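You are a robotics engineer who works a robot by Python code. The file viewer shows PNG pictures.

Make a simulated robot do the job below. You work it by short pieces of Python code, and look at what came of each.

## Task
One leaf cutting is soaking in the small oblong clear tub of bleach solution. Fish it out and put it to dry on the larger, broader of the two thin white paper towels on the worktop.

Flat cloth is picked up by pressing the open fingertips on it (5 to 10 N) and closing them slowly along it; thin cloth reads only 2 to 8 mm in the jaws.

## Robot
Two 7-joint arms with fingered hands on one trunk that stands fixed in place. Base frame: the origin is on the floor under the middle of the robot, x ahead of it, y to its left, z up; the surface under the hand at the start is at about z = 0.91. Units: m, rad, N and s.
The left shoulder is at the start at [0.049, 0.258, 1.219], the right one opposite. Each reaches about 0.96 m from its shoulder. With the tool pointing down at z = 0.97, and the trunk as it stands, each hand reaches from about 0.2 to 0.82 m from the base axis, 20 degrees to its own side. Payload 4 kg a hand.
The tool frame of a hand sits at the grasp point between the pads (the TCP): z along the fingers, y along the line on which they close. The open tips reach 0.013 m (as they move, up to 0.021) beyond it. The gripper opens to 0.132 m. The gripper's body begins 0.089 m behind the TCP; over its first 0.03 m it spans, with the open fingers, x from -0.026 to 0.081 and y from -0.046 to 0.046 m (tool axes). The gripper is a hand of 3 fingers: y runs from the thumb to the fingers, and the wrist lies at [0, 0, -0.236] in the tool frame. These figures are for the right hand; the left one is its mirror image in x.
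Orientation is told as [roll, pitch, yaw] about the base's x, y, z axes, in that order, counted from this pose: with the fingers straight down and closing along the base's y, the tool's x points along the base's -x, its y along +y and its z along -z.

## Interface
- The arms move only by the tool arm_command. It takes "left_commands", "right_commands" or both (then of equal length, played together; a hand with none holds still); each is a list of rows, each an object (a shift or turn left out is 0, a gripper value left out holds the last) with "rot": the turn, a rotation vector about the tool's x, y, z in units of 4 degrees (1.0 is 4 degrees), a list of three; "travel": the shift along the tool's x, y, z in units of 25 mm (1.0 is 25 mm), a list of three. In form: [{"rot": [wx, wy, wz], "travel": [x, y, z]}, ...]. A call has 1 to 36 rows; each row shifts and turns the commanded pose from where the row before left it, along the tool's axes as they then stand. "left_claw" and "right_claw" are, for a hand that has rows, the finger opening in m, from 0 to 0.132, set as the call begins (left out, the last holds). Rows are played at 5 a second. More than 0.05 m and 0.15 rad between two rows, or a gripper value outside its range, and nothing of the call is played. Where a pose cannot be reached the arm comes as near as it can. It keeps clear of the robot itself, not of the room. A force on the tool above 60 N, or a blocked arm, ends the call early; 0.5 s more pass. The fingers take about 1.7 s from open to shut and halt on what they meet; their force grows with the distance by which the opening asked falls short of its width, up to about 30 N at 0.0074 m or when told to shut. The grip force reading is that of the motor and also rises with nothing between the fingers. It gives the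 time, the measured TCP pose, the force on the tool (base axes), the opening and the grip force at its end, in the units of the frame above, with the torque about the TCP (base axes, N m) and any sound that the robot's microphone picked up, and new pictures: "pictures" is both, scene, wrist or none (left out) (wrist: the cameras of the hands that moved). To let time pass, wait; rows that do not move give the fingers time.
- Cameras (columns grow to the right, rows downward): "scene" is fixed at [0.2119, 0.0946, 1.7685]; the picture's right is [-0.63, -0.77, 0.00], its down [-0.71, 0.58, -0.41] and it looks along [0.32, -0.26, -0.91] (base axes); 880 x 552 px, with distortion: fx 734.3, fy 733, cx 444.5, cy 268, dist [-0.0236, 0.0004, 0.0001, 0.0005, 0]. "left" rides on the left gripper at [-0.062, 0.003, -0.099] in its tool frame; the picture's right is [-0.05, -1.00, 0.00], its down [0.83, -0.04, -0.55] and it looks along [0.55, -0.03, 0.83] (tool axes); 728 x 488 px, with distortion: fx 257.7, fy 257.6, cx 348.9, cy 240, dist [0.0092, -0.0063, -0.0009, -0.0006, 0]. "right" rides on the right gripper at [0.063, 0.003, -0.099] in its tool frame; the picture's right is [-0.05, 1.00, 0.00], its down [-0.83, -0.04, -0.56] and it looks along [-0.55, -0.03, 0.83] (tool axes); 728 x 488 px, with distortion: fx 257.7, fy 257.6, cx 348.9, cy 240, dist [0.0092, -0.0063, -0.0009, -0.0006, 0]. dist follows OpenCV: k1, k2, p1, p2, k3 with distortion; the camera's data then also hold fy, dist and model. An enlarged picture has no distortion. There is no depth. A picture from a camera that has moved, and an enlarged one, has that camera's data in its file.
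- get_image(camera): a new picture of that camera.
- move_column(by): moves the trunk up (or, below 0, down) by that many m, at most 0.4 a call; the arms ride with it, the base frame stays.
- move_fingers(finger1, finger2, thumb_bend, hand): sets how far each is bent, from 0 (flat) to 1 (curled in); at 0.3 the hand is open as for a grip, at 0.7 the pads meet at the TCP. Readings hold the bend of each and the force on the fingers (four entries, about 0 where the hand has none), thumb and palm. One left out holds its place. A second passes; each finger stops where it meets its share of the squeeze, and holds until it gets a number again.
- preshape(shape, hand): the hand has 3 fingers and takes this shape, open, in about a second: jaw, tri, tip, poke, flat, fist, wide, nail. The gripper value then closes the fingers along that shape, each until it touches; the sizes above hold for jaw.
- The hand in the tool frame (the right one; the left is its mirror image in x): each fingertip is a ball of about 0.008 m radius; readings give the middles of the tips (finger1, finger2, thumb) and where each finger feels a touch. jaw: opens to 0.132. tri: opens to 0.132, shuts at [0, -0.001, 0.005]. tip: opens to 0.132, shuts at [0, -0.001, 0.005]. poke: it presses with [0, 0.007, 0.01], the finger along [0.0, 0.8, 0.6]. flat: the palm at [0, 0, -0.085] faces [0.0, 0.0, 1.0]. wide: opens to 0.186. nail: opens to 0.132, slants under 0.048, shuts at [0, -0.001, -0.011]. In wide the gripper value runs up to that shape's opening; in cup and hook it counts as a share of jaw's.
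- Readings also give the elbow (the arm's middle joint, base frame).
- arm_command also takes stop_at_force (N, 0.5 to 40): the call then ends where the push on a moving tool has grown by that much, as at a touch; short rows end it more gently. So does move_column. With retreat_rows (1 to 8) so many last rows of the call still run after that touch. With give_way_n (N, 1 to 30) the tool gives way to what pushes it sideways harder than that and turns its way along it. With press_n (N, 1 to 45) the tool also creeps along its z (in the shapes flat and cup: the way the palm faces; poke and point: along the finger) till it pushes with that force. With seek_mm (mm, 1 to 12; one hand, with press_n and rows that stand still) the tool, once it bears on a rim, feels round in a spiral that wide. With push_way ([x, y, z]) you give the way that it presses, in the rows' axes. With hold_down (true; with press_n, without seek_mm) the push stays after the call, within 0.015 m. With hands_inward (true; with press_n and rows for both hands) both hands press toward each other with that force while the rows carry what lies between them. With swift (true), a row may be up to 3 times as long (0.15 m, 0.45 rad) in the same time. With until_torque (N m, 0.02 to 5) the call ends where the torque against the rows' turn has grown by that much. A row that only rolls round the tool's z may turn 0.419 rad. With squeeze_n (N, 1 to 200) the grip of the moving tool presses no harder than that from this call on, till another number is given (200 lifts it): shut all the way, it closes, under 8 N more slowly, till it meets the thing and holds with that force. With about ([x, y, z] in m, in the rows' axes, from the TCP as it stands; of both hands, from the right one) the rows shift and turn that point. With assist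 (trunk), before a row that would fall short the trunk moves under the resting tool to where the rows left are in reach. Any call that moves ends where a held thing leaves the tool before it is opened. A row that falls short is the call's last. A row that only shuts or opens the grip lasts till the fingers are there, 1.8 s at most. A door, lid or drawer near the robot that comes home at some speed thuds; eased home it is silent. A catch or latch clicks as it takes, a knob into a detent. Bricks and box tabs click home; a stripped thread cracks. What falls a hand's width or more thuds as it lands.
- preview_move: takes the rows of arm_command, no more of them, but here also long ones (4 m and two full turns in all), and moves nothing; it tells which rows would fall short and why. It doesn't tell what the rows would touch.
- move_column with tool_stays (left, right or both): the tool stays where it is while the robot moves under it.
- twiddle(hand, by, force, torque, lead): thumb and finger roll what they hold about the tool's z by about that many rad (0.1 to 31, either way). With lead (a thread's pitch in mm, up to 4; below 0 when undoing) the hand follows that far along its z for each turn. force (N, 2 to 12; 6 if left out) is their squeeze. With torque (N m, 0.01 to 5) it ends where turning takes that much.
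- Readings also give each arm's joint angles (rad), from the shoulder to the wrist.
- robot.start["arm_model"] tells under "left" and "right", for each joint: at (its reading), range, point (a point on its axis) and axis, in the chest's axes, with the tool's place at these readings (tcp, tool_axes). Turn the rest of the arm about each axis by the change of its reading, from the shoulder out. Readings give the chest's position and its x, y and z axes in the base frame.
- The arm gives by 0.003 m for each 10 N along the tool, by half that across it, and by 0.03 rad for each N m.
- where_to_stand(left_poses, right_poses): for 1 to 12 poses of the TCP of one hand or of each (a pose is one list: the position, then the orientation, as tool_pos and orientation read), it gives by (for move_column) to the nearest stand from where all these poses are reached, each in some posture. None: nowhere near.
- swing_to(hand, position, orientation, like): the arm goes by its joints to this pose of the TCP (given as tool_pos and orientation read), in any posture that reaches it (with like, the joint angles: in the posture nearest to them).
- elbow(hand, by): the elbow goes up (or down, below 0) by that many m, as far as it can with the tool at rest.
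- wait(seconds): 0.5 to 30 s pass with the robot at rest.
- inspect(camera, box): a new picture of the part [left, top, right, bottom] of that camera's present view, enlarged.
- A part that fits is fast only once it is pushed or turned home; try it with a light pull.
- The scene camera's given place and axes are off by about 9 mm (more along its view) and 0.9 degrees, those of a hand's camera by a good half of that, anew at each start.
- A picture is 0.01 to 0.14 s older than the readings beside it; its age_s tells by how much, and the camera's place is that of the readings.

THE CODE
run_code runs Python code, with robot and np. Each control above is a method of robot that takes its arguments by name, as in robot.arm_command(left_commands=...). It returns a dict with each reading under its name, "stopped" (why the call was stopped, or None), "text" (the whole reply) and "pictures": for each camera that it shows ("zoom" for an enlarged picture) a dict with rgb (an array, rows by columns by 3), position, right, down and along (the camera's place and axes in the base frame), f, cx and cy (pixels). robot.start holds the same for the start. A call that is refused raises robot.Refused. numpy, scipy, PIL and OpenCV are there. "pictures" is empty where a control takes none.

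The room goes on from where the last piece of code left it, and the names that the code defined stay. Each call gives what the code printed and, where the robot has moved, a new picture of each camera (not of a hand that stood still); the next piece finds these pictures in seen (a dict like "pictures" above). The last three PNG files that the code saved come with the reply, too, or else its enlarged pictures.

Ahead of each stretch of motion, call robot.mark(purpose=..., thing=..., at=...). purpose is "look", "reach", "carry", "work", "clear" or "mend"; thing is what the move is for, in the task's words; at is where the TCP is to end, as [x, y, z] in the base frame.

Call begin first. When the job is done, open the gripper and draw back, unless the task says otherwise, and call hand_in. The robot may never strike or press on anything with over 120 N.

Request:
begin()

```text
The code runs in /workdir/runs/start0.
t: 0.0
left_tool_pos: [0.487, 0.0455, 1.1862]
left_orientation: [0.001, 0.0, -0.001]
left_force: [0.0, -1.0, 0.6]
left_wrist_torque: [0.01, 0.02, 0.0]
left_finger_gap: 0.132
left_finger_force: 0.0
left_shape: jaw
left_bend: [0.3, 0.3, 0.3]
left_finger forces: [0.0, 0.0, 0.0, 0.0, 0.0, 0.0]
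left_fingertips: [[-0.0119, 0.0743, 0.0045], [0.0123, 0.0742, 0.0046], [-0.0001, -0.075, 0.004]]
left_joint angles: [2.094, 0.469, -1.581, 1.51, -1.218, 1.761, -0.499]
left_elbow: [0.3405, 0.3846, 1.3446]
right_tool_pos: [0.4845, -0.3358, 1.1464]
right_orientation: [0.0, 0.003, 0.001]
right_force: [-0.3, 0.2, 0.1]
right_wrist_torque: [0.02, -0.02, 0.0]
right_finger_gap: 0.132
right_finger_force: 0.1
right_shape: jaw
right_bend: [0.3, 0.3, 0.3]
right_finger forces: [0.1, 0.1, 0.0, 0.0, 0.0, 0.0]
right_fingertips: [[0.012, 0.0748, 0.0047], [-0.0122, 0.0741, 0.005], [-0.0002, -0.0752, 0.0042]]
right_joint angles: [-0.269, 2.162, 0.667, 2.059, 2.142, -1.485, -0.801]
right_elbow: [0.1473, -0.5279, 1.3974]
trunk travel left (down, up): [-0.25, 0.212]
chest position: [0.014, -0.0014, 1.2228]
chest axes: [[0.9928, 0.0001, -0.1194], [0.0, 1.0, 0.001], [0.1194, -0.001, 0.9928]]
at 0 s; pictures: scene, right, left
```

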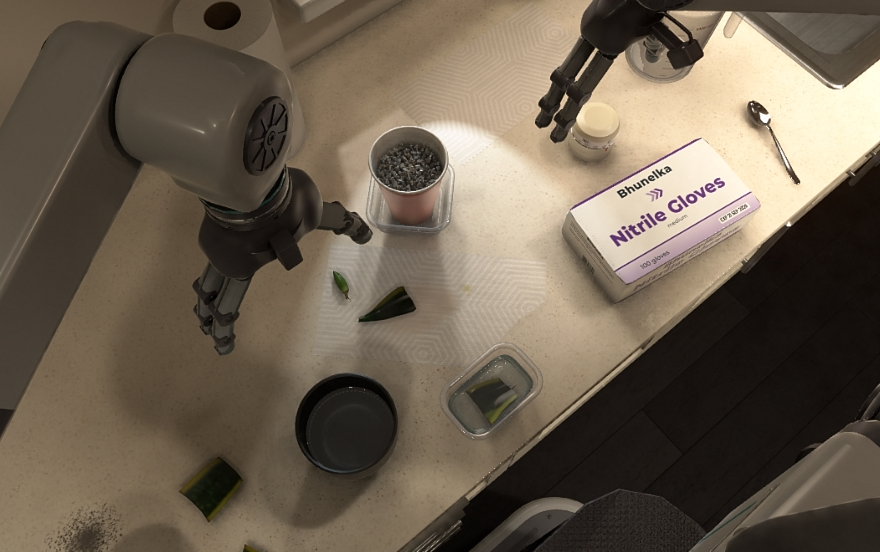

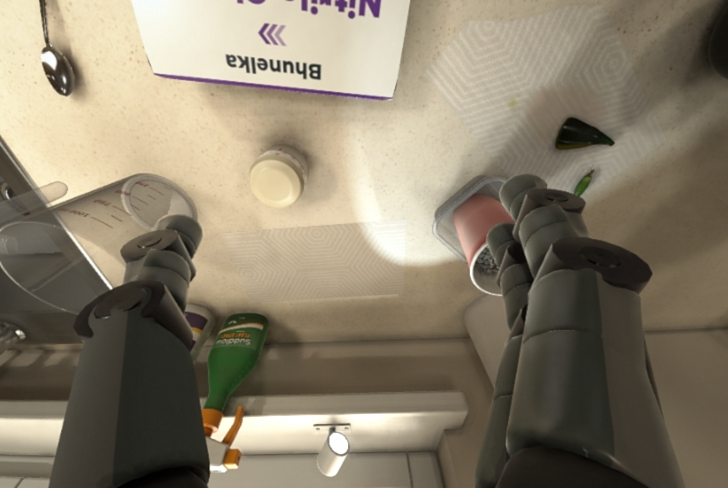

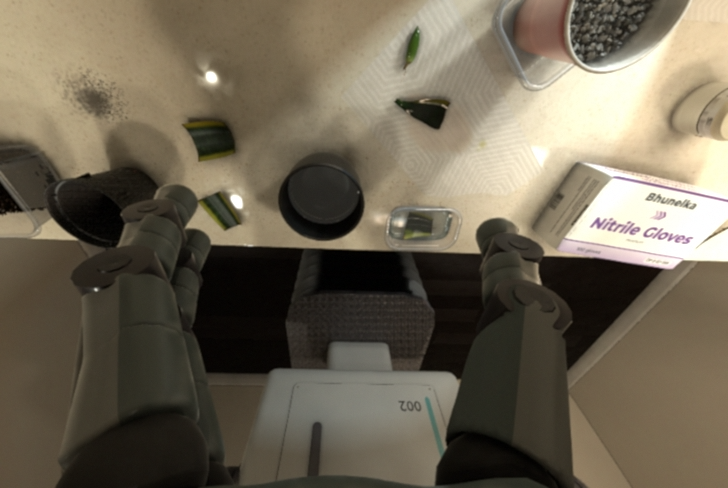

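```python
import numpy as np, cv2
from PIL import Image
S=robot.start
print(S.keys())
for k,v in S['pictures'].items():
    print(k,{a:(b if a!='rgb' else b.shape) for a,b in v.items()})
r=robot.inspect(camera='scene',box=[420,320,570,460])
Image.fromarray(r['pictures']['zoom']['rgb']).save('z1.png')
z1=r['pictures']['zoom'];print({a:(b if a!='rgb' else b.shape) for a,b in z1.items()})
r=robot.inspect(camera='scene',box=[280,190,580,400])
z2=r['pictures']['zoom']
Image.fromarray(z2['rgb']).save('z2.png')
r=robot.inspect(camera='scene',box=[350,0,650,200])
z3=r['pictures']['zoom']
Image.fromarray(z3['rgb']).save('z3.png')
```

```text
dict_keys(['stopped', 'text', 't', 'left_tool_pos', 'left_orientation', 'left_force', 'left_wrist_torque', 'left_finger_gap', 'left_finger_force', 'left_shape', 'left_bend', 'left_finger forces', 'left_fingertips', 'left_joint angles', 'left_elbow', 'right_tool_pos', 'right_orientation', 'right_force', 'right_wrist_torque', 'right_finger_gap', 'right_finger_force', 'right_shape', 'right_bend', 'right_finger forces', 'right_fingertips', 'right_joint angles', 'right_elbow', 'trunk travel left (down, up)', 'chest position', 'chest axes', 'pictures', 'arm_model'])
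scene {'position': array([0.2119, 0.0946, 1.7685]), 'right': array([-0.6348, -0.7727,  0.    ]), 'down': array([-0.7053,  0.5794, -0.4084]), 'along': array([ 0.3156, -0.2593, -0.9128]), 'f': 734.3, 'cx': 444.5, 'cy': 268.0, 'fy': 733.0, 'dist': array([-0.0236,  0.0004,  0.0001,  0.0005,  0.    ]), 'model': 'radial', 'age_s': 0.049, 'rgb': (552, 880, 3)}
right {'position': array([ 0.4216, -0.3334,  1.244 ]), 'right': array([5.280e-02, 9.986e-01, 5.000e-04]), 'down': array([ 0.8308, -0.0442,  0.5549]), 'along': array([ 0.5542, -0.0288, -0.8319]), 'f': 257.7, 'cx': 348.9, 'cy': 240.0, 'fy': 257.6, 'dist': array([ 0.0092, -0.0063, -0.0009, -0.0006,  0.    ]), 'model': 'radial', 'age_s': 0.035, 'rgb': (488, 728, 3)}
left {'position': array([0.5498, 0.0495, 1.2877]), 'right': array([ 0.0526, -0.9986, -0.0016]), 'down': array([-0.8312, -0.0447,  0.5542]), 'along': array([-0.5535, -0.0279, -0.8324]), 'f': 257.7, 'cx': 348.9, 'cy': 240.0, 'fy': 257.6, 'dist': array([ 0.0092, -0.0063, -0.0009, -0.0006,  0.    ]), 'model': 'radial', 'age_s': 0.044, 'rgb': (488, 728, 3)}
{'position': array([0.2119, 0.0946, 1.7685]), 'right': array([-0.6348, -0.7727,  0.    ]), 'down': array([-0.7053,  0.5794, -0.4084]), 'along': array([ 0.3156, -0.2593, -0.9128]), 'f': 2863.5, 'cx': 242.8, 'cy': -203.3, 'age_s': 0.049, 'rgb': (548, 880, 3)}
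at 0 s; pictures: z1.png, z2.png, z3.png
```

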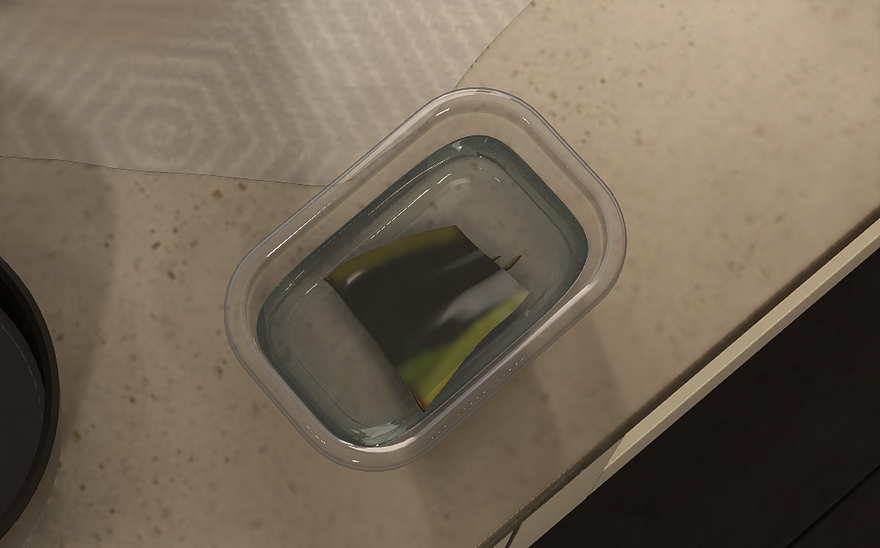

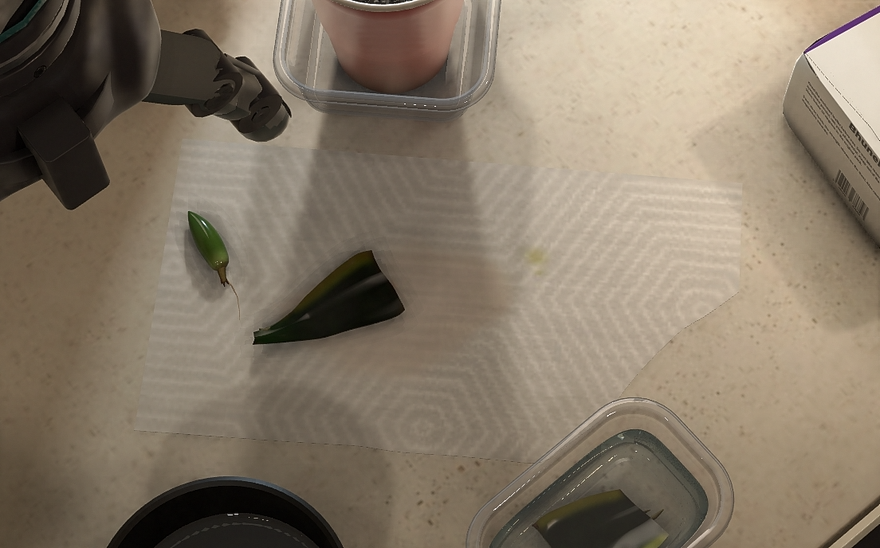

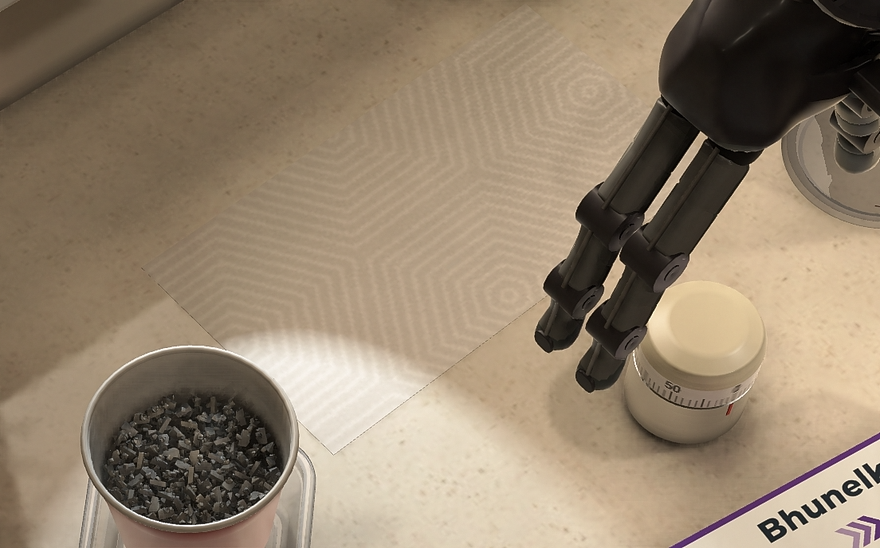

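```python
def ray(c,u,v):
    fx=c['f'];fy=c.get('fy',fx)
    if 'dist' in c:
        K=np.array([[fx,0,c['cx']],[0,fy,c['cy']],[0,0,1]])
        x,y=cv2.undistortPoints(np.array([[[u,v]]],float),K,np.array(c['dist']))[0,0]
    else: x,y=(u-c['cx'])/fx,(v-c['cy'])/fy
    d=x*np.array(c['right'])+y*np.array(c['down'])+np.array(c['along'])
    return np.array(c['position']),d/np.linalg.norm(d)
def onz(c,u,v,z=0.91):
    p,d=ray(c,u,v);return p+d*(z-p[2])/d[2]
def proj(c,P):
    q=np.array(P)-c['position'];x=q@c['right']/(q@c['along']);y=q@c['down']/(q@c['along'])
    if 'dist' in c:
        k1,k2,p1,p2,k3=c['dist'];r2=x*x+y*y;g=1+k1*r2+k2*r2*r2
        x,y=x*g+2*p1*x*y+p2*(r2+2*x*x),y*g+p1*(r2+2*y*y)+2*p2*x*y
    return np.array([c['cx']+c['f']*x,c['cy']+c.get('fy',c['f'])*y])
def tri(obs):
    A=np.zeros((3,3));b=np.zeros(3);R=[]
    for c,u,v in obs:
        p,d=ray(c,u,v);M=np.eye(3)-np.outer(d,d);A+=M;b+=M@p;R.append((p,M))
    X=np.linalg.solve(A,b);return X,[round(float(np.linalg.norm(M@(X-p))),4) for p,M in R]
np.set_printoptions(precision=4,suppress=True)
A=[onz(z2,*p) for p in [(182,140),(742,183),(741,290),(670,345),(620,400),(600,468),(135,430)]]
B=[onz(z3,*p) for p in [(140,267),(335,455),(548,296),(650,105),(527,5)]]
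for P in (A,B):
    print(np.array(P)); print([round(np.linalg.norm(P[i]-P[i-1]),3) for i in range(len(P))])
print(cv2.contourArea(np.array(A,np.float32)[:,:2].copy()),cv2.contourArea(np.array(B,np.float32)[:,:2].copy()))
r=robot.inspect(camera='left',box=[360,180,490,270])
zl=r['pictures']['zoom'];Image.fromarray(zl['rgb']).save('z1.png')
r=robot.inspect(camera='right',box=[200,190,440,330])
zr=r['pictures']['zoom'];Image.fromarray(zr['rgb']).save('z2.png')
r=robot.inspect(camera='left',box=[320,0,580,210])
zl2=r['pictures']['zoom'];Image.fromarray(zl2['rgb']).save('z3.png')
```

```text
[[ 0.6295 -0.0571  0.91  ]
 [ 0.4344 -0.2573  0.91  ]
 [ 0.3928 -0.2184  0.91  ]
 [ 0.3936 -0.1731  0.91  ]
 [ 0.388  -0.1367  0.91  ]
 [ 0.369  -0.1078  0.91  ]
 [ 0.5209  0.0482  0.91  ]]
[np.float64(0.151), np.float64(0.28), np.float64(0.057), np.float64(0.045), np.float64(0.037), np.float64(0.035), np.float64(0.218)]
[[ 0.7659 -0.2597  0.91  ]
 [ 0.6123 -0.2647  0.91  ]
 [ 0.616  -0.413   0.91  ]
 [ 0.6745 -0.5421  0.91  ]
 [ 0.7705 -0.5383  0.91  ]]
[np.float64(0.279), np.float64(0.154), np.float64(0.148), np.float64(0.142), np.float64(0.096)]
0.0385864520423157 0.03893861723803216
at 0 s; pictures: z1.png, z2.png, z3.png
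```

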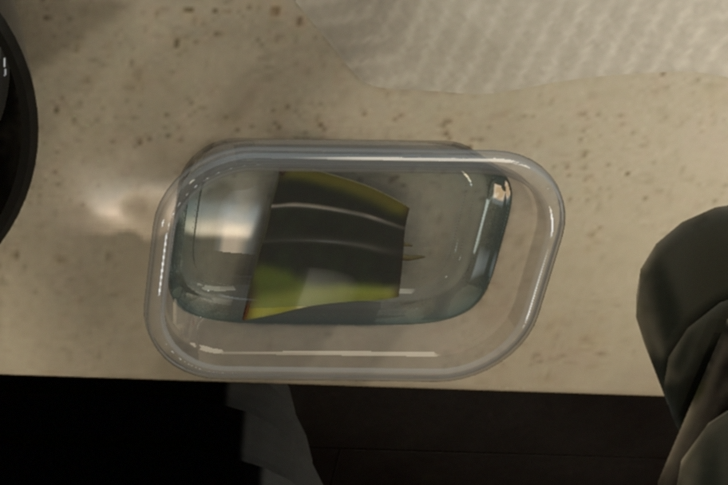

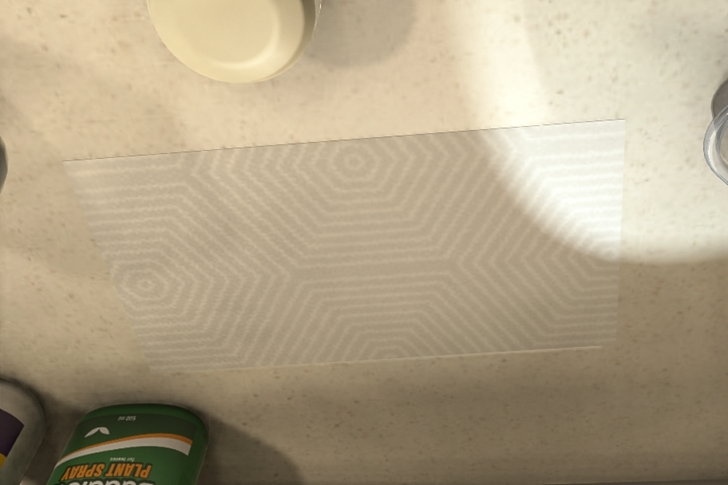

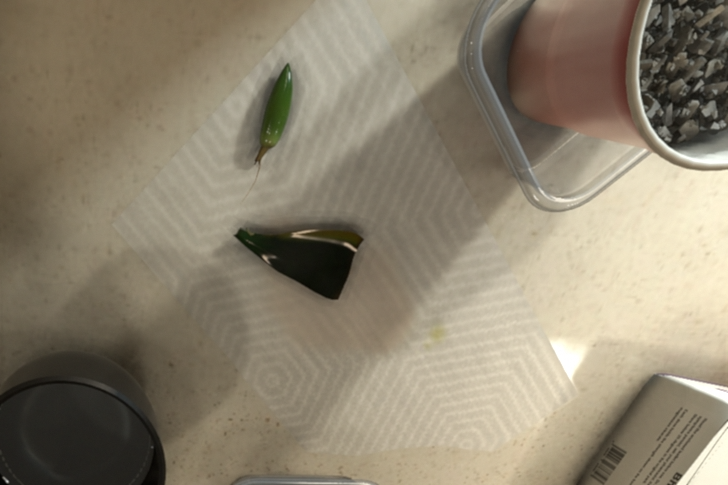

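```python
B2=[onz(zr,*p) for p in [(64,161),(626,119),(615,346),(150,372)]]
A2=[onz(zl2,*p) for p in [(112,224),(340,-20),(579,395),(490,450),(310,447)]]
for P in (A2,B2):
    print(np.array(P)); print([round(np.linalg.norm(P[i]-P[i-1]),3) for i in range(len(P))])
print(tri([(z3,335,455),(zr,626,119)]))
print(tri([(z3,140,267),(zr,615,346)]))
print(tri([(z3,527,5),(zr,150,372)]))
print(tri([(z2,135,430),(zl2,112,224)]))
print(tri([(z2,742,183),(zl2,579,395)]))
print(tri([(z2,537,258),(zl2,437,333)]))
# top-down rectified maps
def ortho(c,x0,x1,y0,y1,res,z=0.91):
    xs=np.arange(x1,x0,-res);ys=np.arange(y1,y0,-res)
    X,Y=np.meshgrid(xs,ys,indexing='ij')
    Q=np.stack([X,Y,np.full_like(X,z)],-1)-c['position']
    w=Q@c['along'];x=Q@c['right']/w;y=Q@c['down']/w
    if 'dist' in c:
        k1,k2,p1,p2,k3=c['dist'];r2=x*x+y*y;g=1+k1*r2+k2*r2*r2
        x,y=x*g+2*p1*x*y+p2*(r2+2*x*x),y*g+p1*(r2+2*y*y)+2*p2*x*y
    u=c['cx']+c['f']*x;v=c['cy']+c.get('fy',c['f'])*y
    return cv2.remap(np.ascontiguousarray(c['rgb']),u.astype(np.float32),v.astype(np.float32),cv2.INTER_CUBIC)
Image.fromarray(ortho(S['pictures']['scene'],0.25,0.95,-0.7,0.4,0.001)).save('z1.png')
Image.fromarray(ortho(S['pictures']['right'],0.25,0.95,-0.7,0.4,0.001)).save('z2.png')
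Image.fromarray(ortho(S['pictures']['left'],0.25,0.95,-0.7,0.4,0.001)).save('z3.png')
```

```text
[[ 0.5187  0.0584  0.91  ]
 [ 0.6237 -0.0437  0.91  ]
 [ 0.4376 -0.2469  0.91  ]
 [ 0.397  -0.2043  0.91  ]
 [ 0.3926 -0.0811  0.91  ]]
[np.float64(0.188), np.float64(0.146), np.float64(0.275), np.float64(0.059), np.float64(0.123)]
[[ 0.6212 -0.5389  0.91  ]
 [ 0.612  -0.2581  0.91  ]
 [ 0.7668 -0.2537  0.91  ]
 [ 0.774  -0.5361  0.91  ]]
[np.float64(0.153), np.float64(0.281), np.float64(0.155), np.float64(0.283)]
(array([ 0.6069, -0.2604,  0.92  ]), [0.0006, 0.0006])
(array([ 0.7598, -0.2558,  0.918 ]), [0.0009, 0.0009])
(array([ 0.7638, -0.5305,  0.92  ]), [0.0004, 0.0004])
(array([0.5186, 0.0534, 0.9188]), [0.0049, 0.0049])
(array([ 0.4354, -0.2591,  0.8988]), [0.0031, 0.0031])
(array([ 0.4696, -0.1524,  0.8984]), [0.0042, 0.0042])
at 0 s; pictures: z1.png, z2.png, z3.png
```

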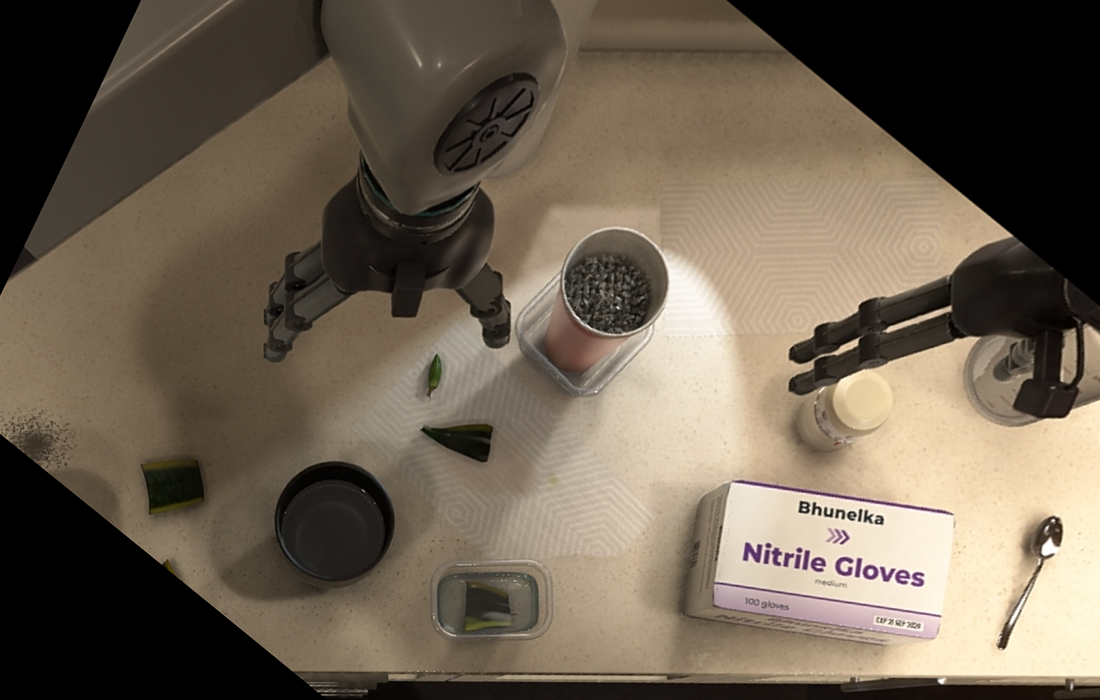

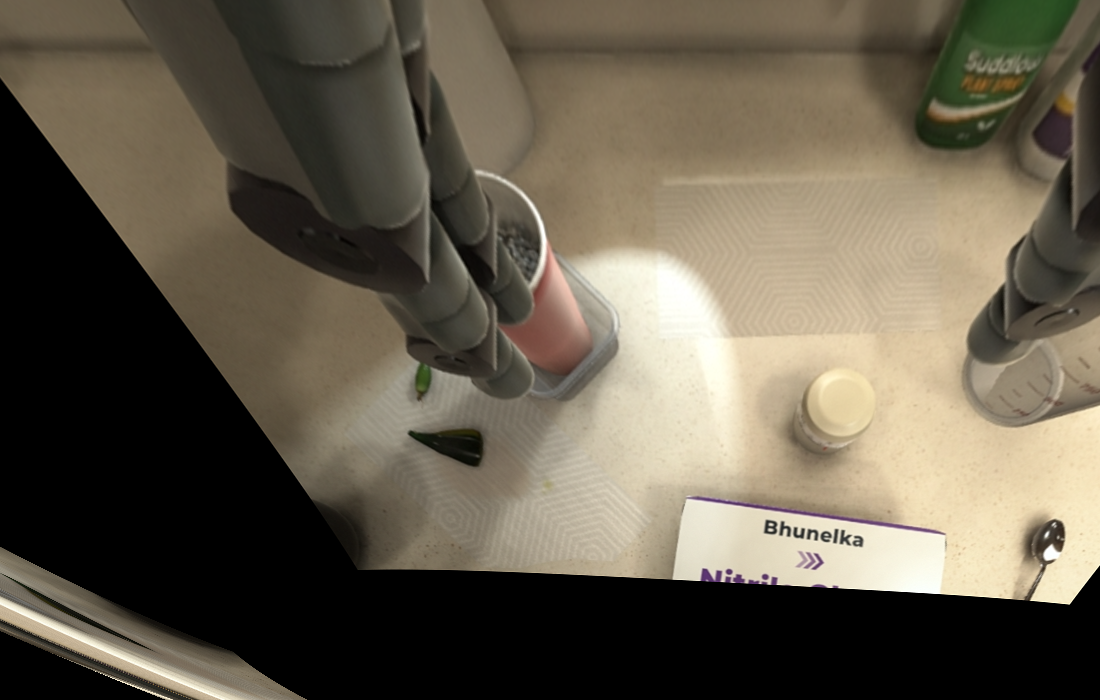

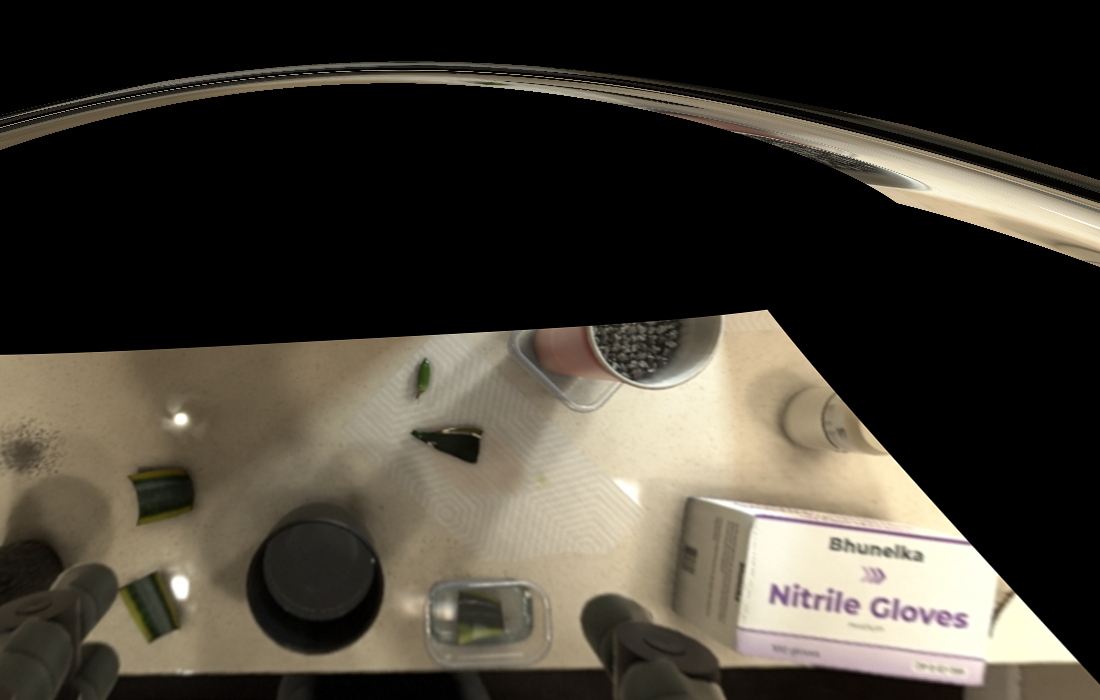

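```python
def enh(a,clip=4):
    lab=cv2.cvtColor(np.ascontiguousarray(a),cv2.COLOR_RGB2LAB)
    lab[...,0]=cv2.createCLAHE(clipLimit=clip,tileGridSize=(6,6)).apply(lab[...,0])
    return cv2.cvtColor(lab,cv2.COLOR_LAB2RGB)
def zoom(cam,box):
    return robot.inspect(camera=cam,box=box)['pictures']['zoom']
za=zoom('scene',[280,60,520,220]);Image.fromarray(enh(za['rgb'])).save('z1.png')
zb=zoom('scene',[290,210,570,390]);Image.fromarray(enh(zb['rgb'])).save('z2.png')
zc=zoom('right',[400,0,728,260]);Image.fromarray(enh(zc['rgb'])).save('z3.png')
```

```text
at 0 s; pictures: z1.png, z2.png, z3.png
```

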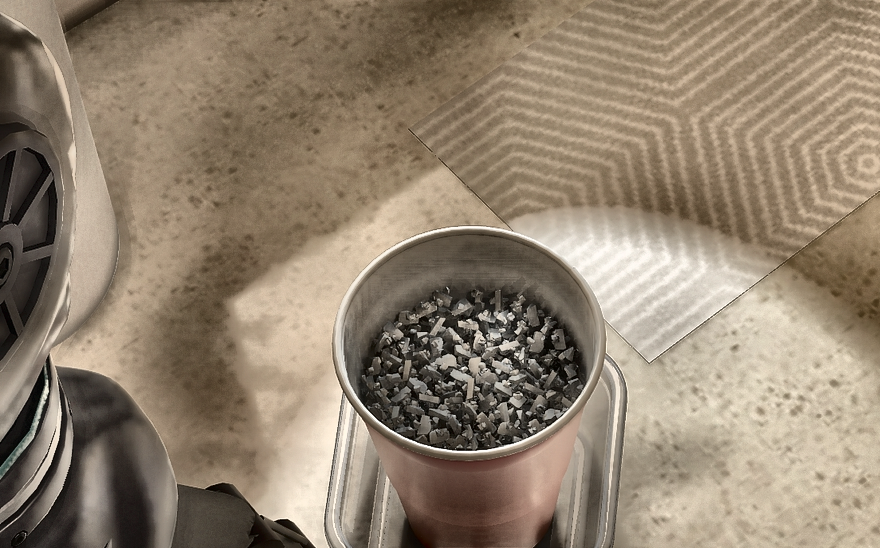

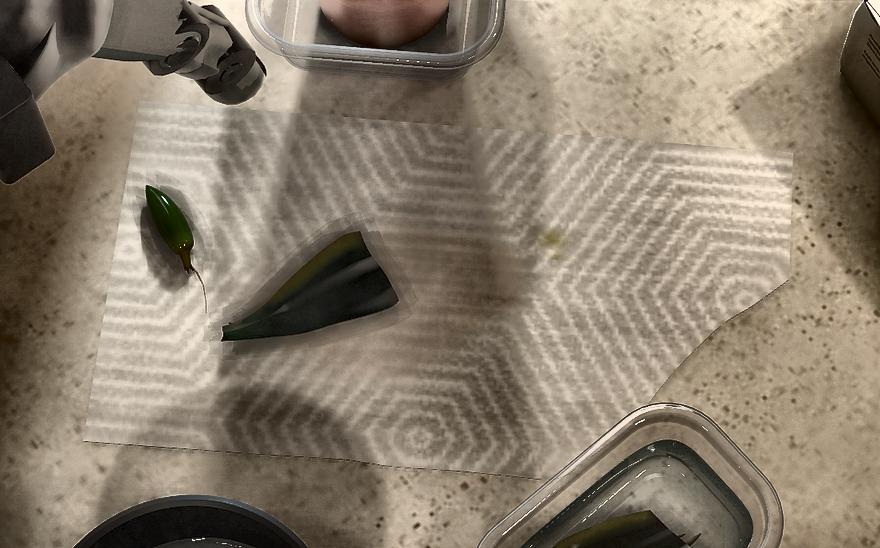

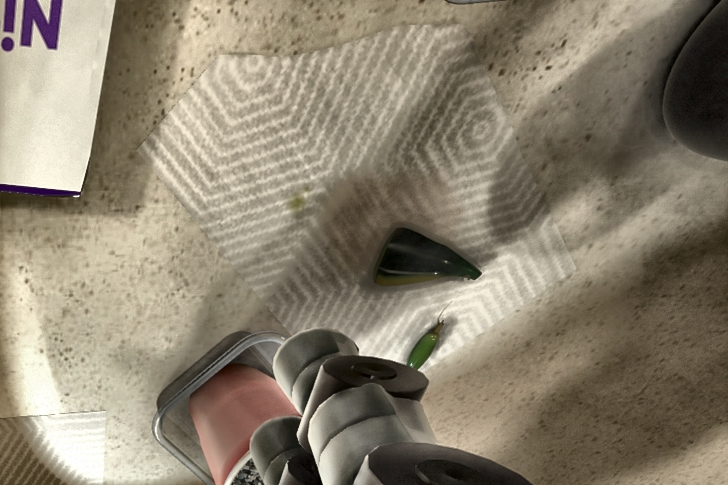

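```python
def ortho2(c,ctr,ang,L,W,res,z=0.91):
    e1=np.array([np.cos(ang),np.sin(ang),0]);e2=np.array([np.sin(ang),-np.cos(ang),0])
    a=np.arange(-L/2,L/2,res);b=np.arange(-W/2,W/2,res)
    Bq,Aq=np.meshgrid(b,a,indexing='ij')
    Q=np.array([ctr[0],ctr[1],z])+Aq[...,None]*e1+Bq[...,None]*e2-c['position']
    w=Q@c['along'];x=Q@c['right']/w;y=Q@c['down']/w
    if 'dist' in c:
        k1,k2,p1,p2,k3=c['dist'];r2=x*x+y*y;g=1+k1*r2+k2*r2*r2
        x,y=x*g+2*p1*x*y+p2*(r2+2*x*x),y*g+p1*(r2+2*y*y)+2*p2*x*y
    u=c['cx']+c['f']*x;v=c['cy']+c.get('fy',c['f'])*y
    return cv2.remap(np.ascontiguousarray(c['rgb']),u.astype(np.float32),v.astype(np.float32),cv2.INTER_CUBIC)
angA=np.arctan2(-0.2002,-0.1951)
a=ortho2(zb,(0.4777,-0.1045),angA,0.34,0.2,0.0004)
b=ortho2(zr,(0.693,-0.397),np.arctan2(-0.281,0.008),0.34,0.2,0.0004)
b2=ortho2(z3,(0.691,-0.401),np.arctan2(-0.281,0.006),0.34,0.2,0.0004)
Image.fromarray(np.vstack([enh(a),enh(b),enh(b2)])).save('z1.png')
zd=zoom('scene',[0,150,420,552]);Image.fromarray(enh(zd['rgb'],3)).save('z2.png')
ze=zoom('left',[0,0,360,260]);Image.fromarray(enh(ze['rgb'],3)).save('z3.png')
```

```text
at 0 s; pictures: z1.png, z2.png, z3.png
```

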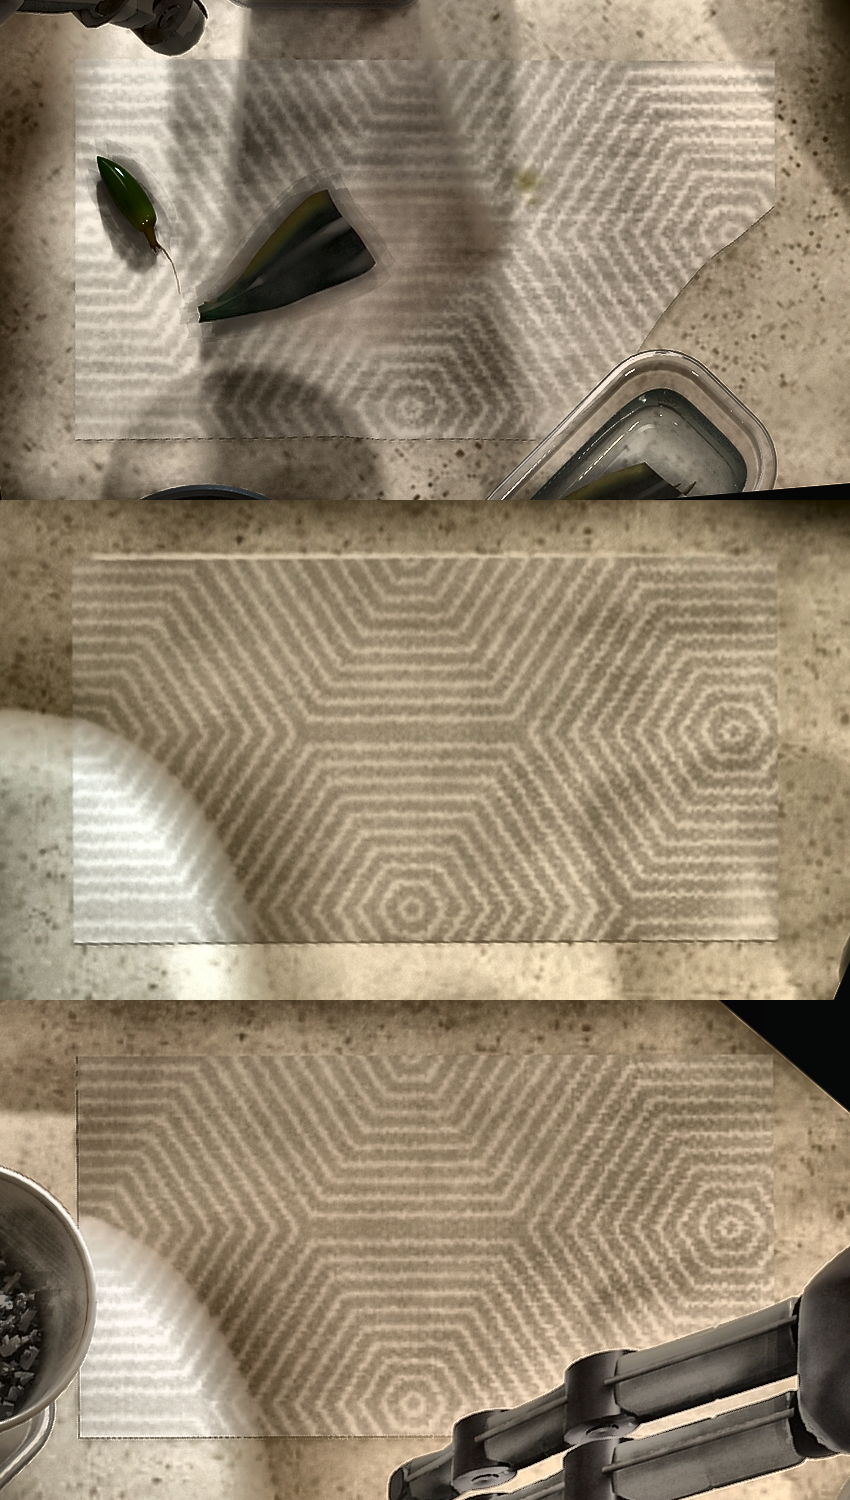

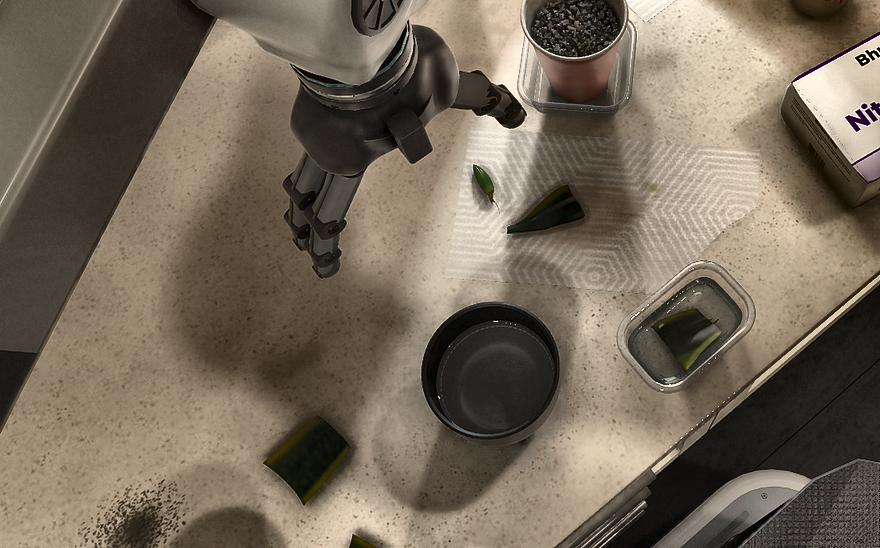

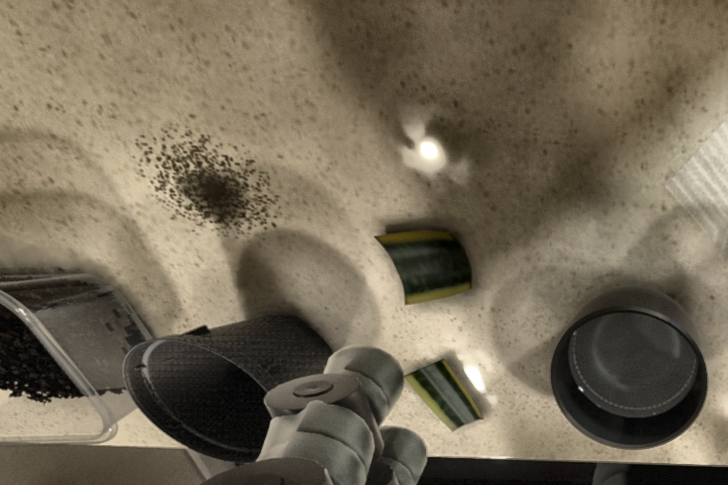

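```python
print(robot.start['text'][:50])
cs=[((326,278),(281,172)),((456,226),(409,208)),((528,292),(397,298)),((423,411),(244,320)),((521,254),(425,258))]
for a,b in cs: print(tri([(z1,*a),(zl,*b)]), onz(z1,*a,0.92), onz(zl,*b,0.92))
zs=zoom('scene',[430,335,556,445])
zl3=zoom('left',[375,190,475,260])
Image.fromarray(enh(zs['rgb'],2)).save('z1.png')
Image.fromarray(enh(zl3['rgb'],2)).save('z2.png')
rows=[]
for z in (0.92,0.95):
    rows.append(np.hstack([ortho(c,0.28,0.42,-0.17,-0.01,0.0003,z) for c in (z1,zl)]))
Image.fromarray(np.vstack(rows)).save('z3.png')
import json
print(json.dumps(S['arm_model']['right'],default=lambda o:np.array(o).tolist()))
```

```text
t: 0.0
left_tool_pos: [0.487, 0.0455, 1.1862]
left
(array([ 0.3653, -0.0604,  0.9217]), [0.004, 0.004]) [ 0.3663 -0.0648  0.92  ] [ 0.3643 -0.0568  0.92  ]
(array([ 0.353 , -0.1026,  0.917 ]), [0.0038, 0.0038]) [ 0.3535 -0.1057  0.92  ] [ 0.3543 -0.0975  0.92  ]
(array([ 0.3233, -0.1048,  0.9212]), [0.0039, 0.0039]) [ 0.3244 -0.1091  0.92  ] [ 0.3223 -0.1012  0.92  ]
(array([ 0.316 , -0.0563,  0.9269]), [0.0035, 0.0035]) [ 0.3174 -0.0611  0.92  ] [ 0.3115 -0.0547  0.92  ]
(array([ 0.3343, -0.1128,  0.9144]), [0.0038, 0.0038]) [ 0.3345 -0.1152  0.92  ] [ 0.3372 -0.1065  0.92  ]
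{"at": [-0.2693, 2.16176, 0.66619, 2.05966, 2.14187, -1.48562, -0.80041], "range": [[-1.15192, 2.96706], [-0.40143, 2.56563], [-2.56563, 2.56563], [0.03491, 2.51327], [-2.86234, 2.86234], [-2.00713, 2.00713], [-3.00197, 3.00197]], "point": [[0.0354, -0.1834, 0.0007], [0.0354, -0.257, 0.0008], [0.0503, -0.3415, 0.0556], [0.1132, -0.528, 0.1927], [0.2163, -0.4633, 0.2122], [0.4437, -0.3343, 0.2182], [0.4504, -0.3344, 0.1636]], "axis": [[-0.0001, -1.0, 0.001], [-0.9649, 0.0004, 0.2626], [0.1462, -0.8299, 0.5384], [-0.4249, 0.4388, 0.7918], [0.72, 0.6939, 0.0018], [0.6913, -0.7175, 0.0859], [0.1219, -0.0014, -0.9925]], "slides": [false, false, false, false, false, false, false], "tcp": [0.4725, -0.3346, -0.0164], "tool_axes": [[-0.9925, -0.0001, -0.1219], [0.0, 1.0, -0.0014], [0.1219, -0.0014, -0.9925]]}
at 0 s; pictures: z1.png, z2.png, z3.png
```

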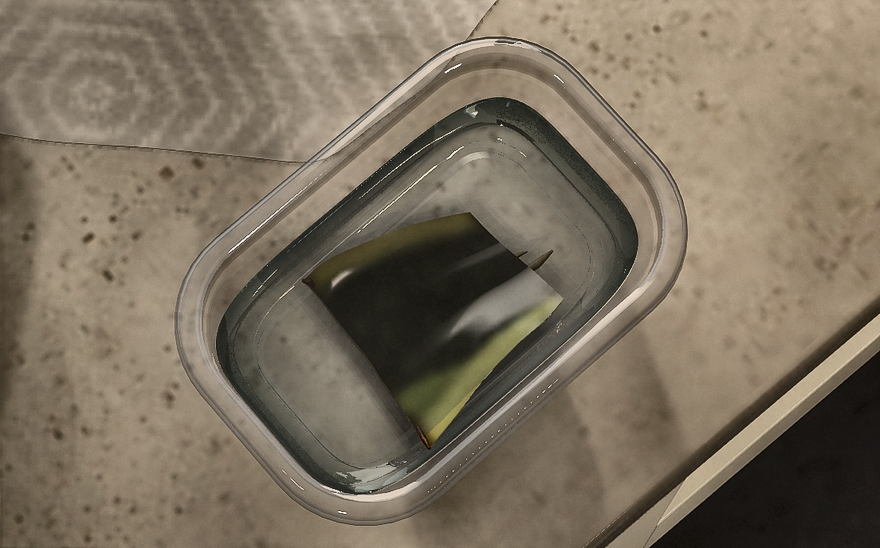

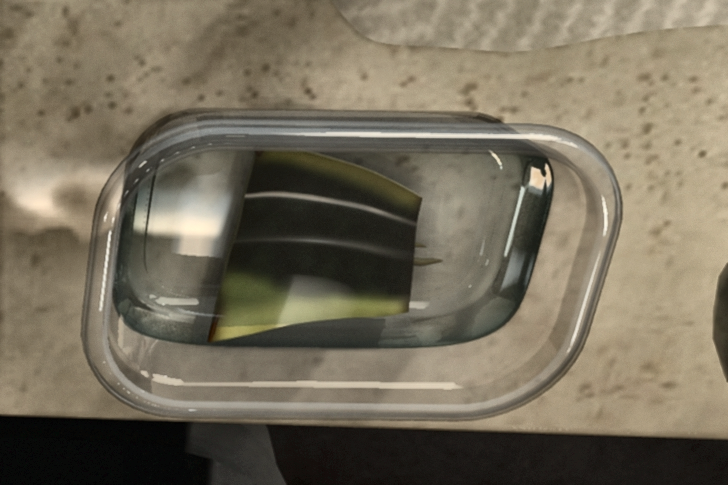

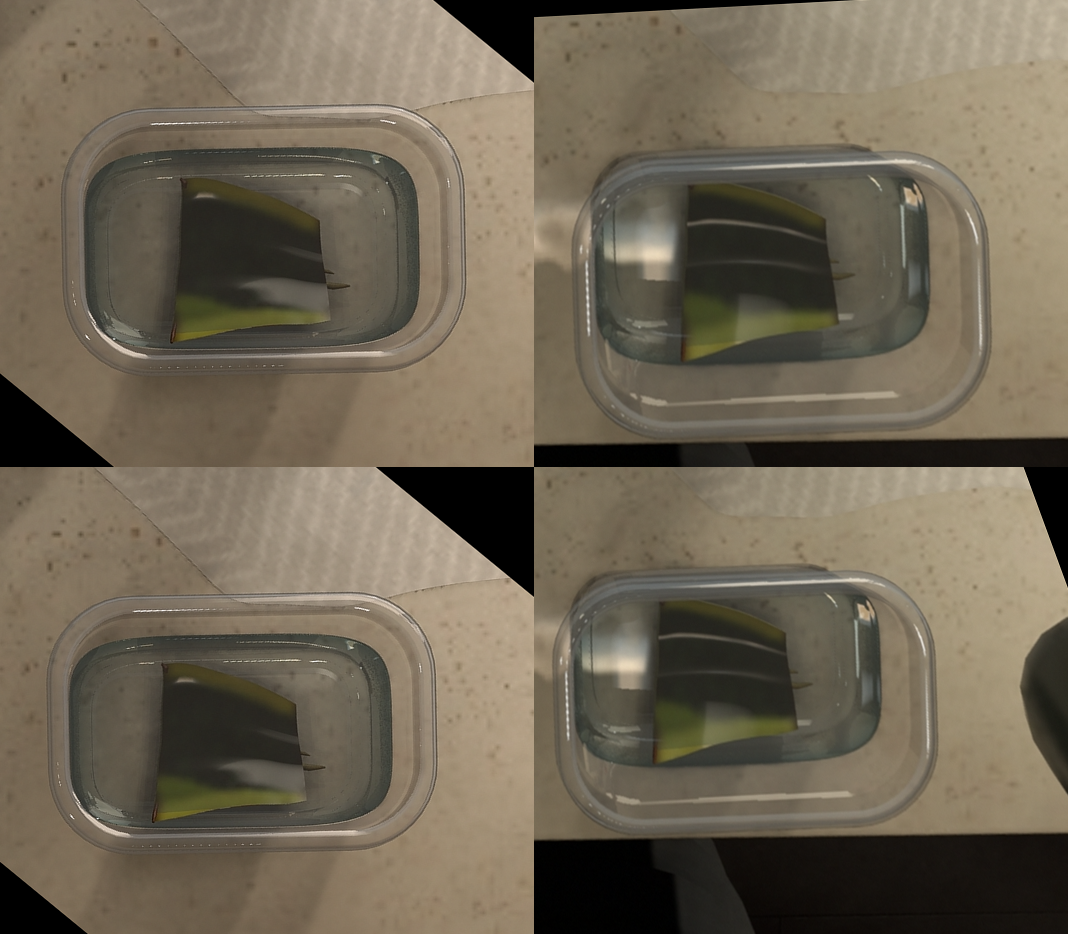

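```python
from scipy.spatial.transform import Rotation as Rot
R0=np.diag([-1.,1,-1])
def Rof(o): return Rot.from_euler('xyz',o).as_matrix()@R0
def rows_from(p0,o0,pts,oris):
    rows=[];p=np.array(p0,float);R=Rof(o0)
    for q,o in zip(pts,oris):
        Rn=Rof(o)
        rows.append({'travel':(R.T@(np.array(q)-p)/0.025).tolist(),'rot':(Rot.from_matrix(R.T@Rn).as_rotvec()/np.radians(4)).tolist()})
        p=np.array(q,float);R=Rn
    return rows
def ease(n):
    t=np.arange(1,n+1)/n; return 0.5-0.5*np.cos(np.pi*t)
def bez(P,s):
    P=[np.array(p,float) for p in P]
    while len(P)>1: P=[a*(1-s)+b*s for a,b in zip(P[:-1],P[1:])]
    return P[0]
def path(st,ctrl,o1,n):
    p0=np.array(st['right_tool_pos']);o0=np.array(st['right_orientation'])
    ss=ease(n)
    return rows_from(p0,o0,[bez([p0]+list(ctrl),s) for s in ss],[o0+(np.array(o1)-o0)*s for s in ss])
def show(st):
    for k in ['stopped','t','right_tool_pos','right_orientation','right_force','right_wrist_torque','right_finger_gap','right_finger_force','right_bend','right_finger forces','right_fingertips','right_joint angles','right_elbow','chest position']:
        print(k,st.get(k))
goal=[0.340,-0.080,1.01]
rows=path(S,[[0.35,-0.10,1.12],goal],[0,0,0],14)
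pv=robot.preview_move(right_commands=rows)
print(pv['text'])
```

```text
every row is in reach
right fingertips at the last pose, as now bent (base frame): [[0.328, -0.006, 1.006], [0.352, -0.006, 1.006], [0.34, -0.155, 1.007]]
at 0 s; pictures: scene
```

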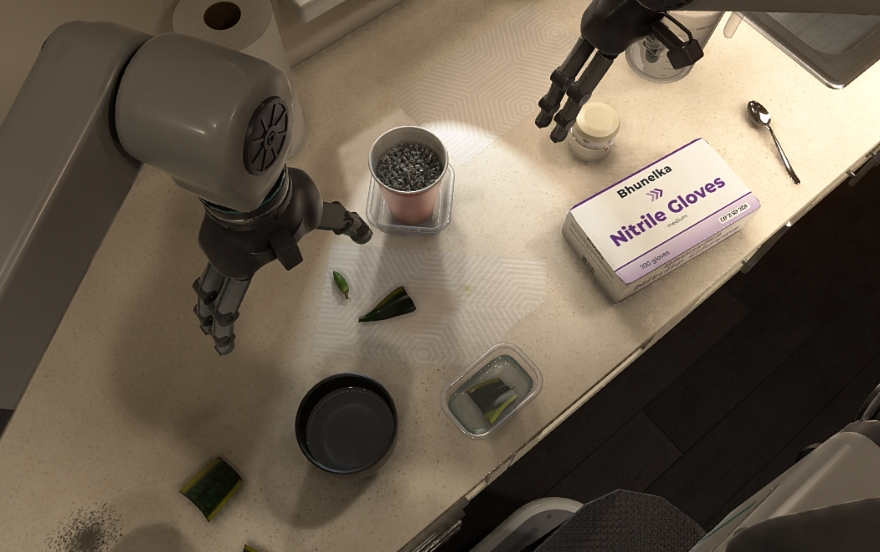

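```python
robot.mark(purpose='reach',thing='leaf cutting in the tub of bleach solution',at=[0.340,-0.080,0.933])
st=robot.arm_command(right_commands=rows,right_claw=0.056,pictures='both')
show(st)
h1=st['pictures']['right'];s1=st['pictures']['scene']
u,v=proj(h1,[0.342,-0.08,0.925]);print(u,v)
zh1=zoom('right',[int(u-120),int(v-80),int(u+120),int(v+80)])
Image.fromarray(zh1['rgb']).save('z1.png')
```

```text
stopped None
t 3.9
right_tool_pos [0.3393, -0.0794, 1.012]
right_orientation [0.002, 0.003, 0.001]
right_force [-0.2, -0.3, -0.4]
right_wrist_torque [-0.02, 0.05, 0.03]
right_finger_gap 0.0558
right_finger_force 0.1
right_bend [0.53, 0.53, 0.53]
right_finger forces [0.0, 0.0, 0.0, 0.0, 0.0, 0.1]
right_fingertips [[0.0119, 0.0369, 0.0047], [-0.0116, 0.0361, 0.0047], [0.0001, -0.0367, 0.0041]]
right_joint angles [-0.768, 2.519, 1.14, 2.513, 1.916, -1.148, 0.124]
right_elbow [0.2841, -0.432, 1.3916]
chest position [0.0133, 0.0004, 1.2221]
349.2515468464903 176.34773744974808
at 4 s; pictures: scene, right, z1.png
```

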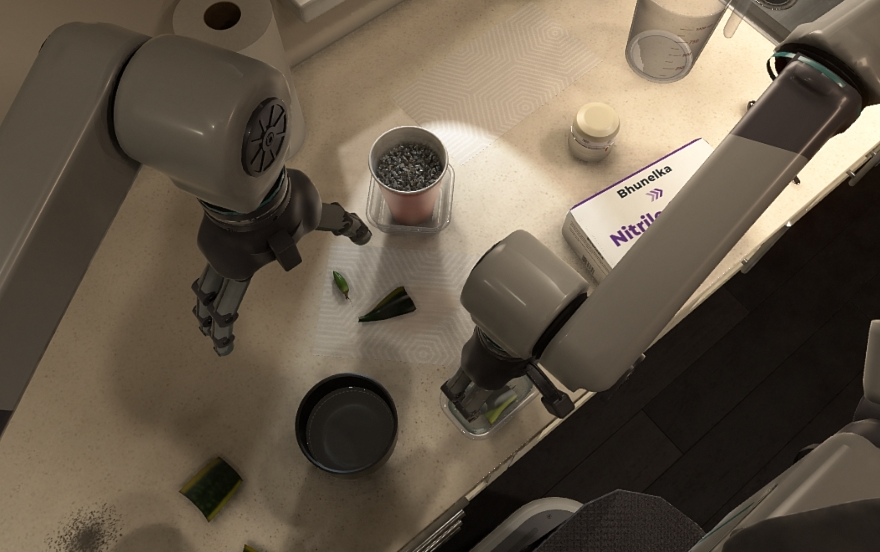

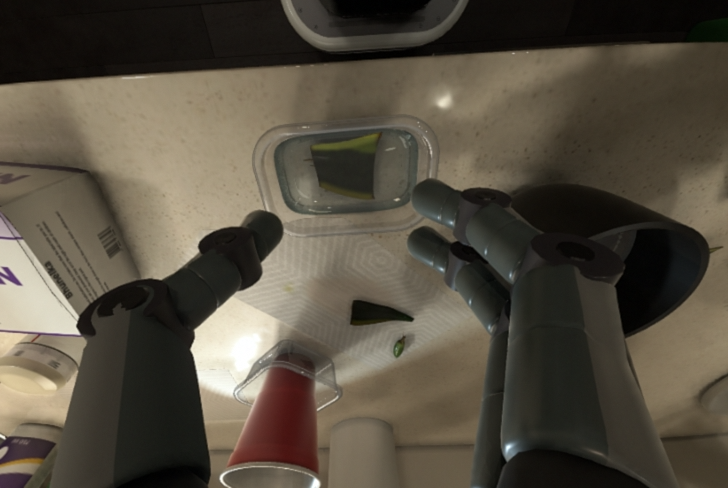

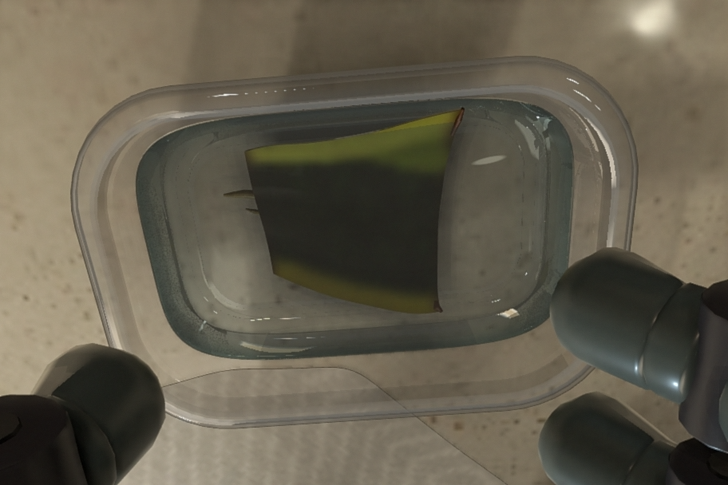

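```python
def toolray(c,st,u,v):
    p,d=ray(c,u,v);R=Rof(st['right_orientation']);return R.T@(p-np.array(st['right_tool_pos'])),R.T@d
def onx(c,st,u,v,x):
    p,d=toolray(c,st,u,v);return p+d*(x-p[0])/d[0]
R=Rof(st['right_orientation'])
for t in st['right_fingertips']:
    print(proj(h1,np.array(st['right_tool_pos'])+R@np.array(t)))
zf=zoom('right',[390,150,650,324]);Image.fromarray(enh(zf['rgb'],3)).save('z1.png')
zt=zoom('right',[60,185,320,359]);Image.fromarray(enh(zt['rgb'],3)).save('z2.png')
zs2=zoom('scene',[420,330,570,450]);Image.fromarray(enh(zs2['rgb'],3)).save('z3.png')
cs=[((326,278),(281,172),(441,311)),((456,226),(409,208),(274,274)),((528,292),(397,298),(246,151)),((423,411),(244,320),(463,108)),((521,254),(425,258),(223,195))]
for a,b,c in cs: print(tri([(zh1,*c),(zl,*b)]), tri([(zh1,*c),(z1,*a)]), onz(zh1,*c,0.92))
```

```text
[432.7693 204.6664]
[425.0447 248.0911]
[272.9748 235.3672]
(array([ 0.3637, -0.0591,  0.9178]), [0.0017, 0.0017]) (array([ 0.3642, -0.0626,  0.9223]), [0.0023, 0.0023]) [ 0.3634 -0.0608  0.92  ]
(array([ 0.3519, -0.102 ,  0.9149]), [0.0025, 0.0025]) (array([ 0.354 , -0.1059,  0.9135]), [0.0014, 0.0014]) [ 0.3508 -0.1037  0.92  ]
(array([ 0.3202, -0.1052,  0.9161]), [0.0023, 0.0023]) (array([ 0.3249, -0.1107,  0.9057]), [0.0022, 0.0022]) [ 0.3201 -0.1068  0.92  ]
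(array([ 0.3126, -0.0552,  0.9211]), [0.0009, 0.0009]) (array([ 0.3131, -0.058 ,  0.9335]), [0.0026, 0.0026]) [ 0.3132 -0.0559  0.92  ]
(array([ 0.3319, -0.1131,  0.9104]), [0.0025, 0.0025]) (array([ 0.3373, -0.1196,  0.8965]), [0.0014, 0.0014]) [ 0.33   -0.1137  0.92  ]
at 4 s; pictures: z1.png, z2.png, z3.png
```

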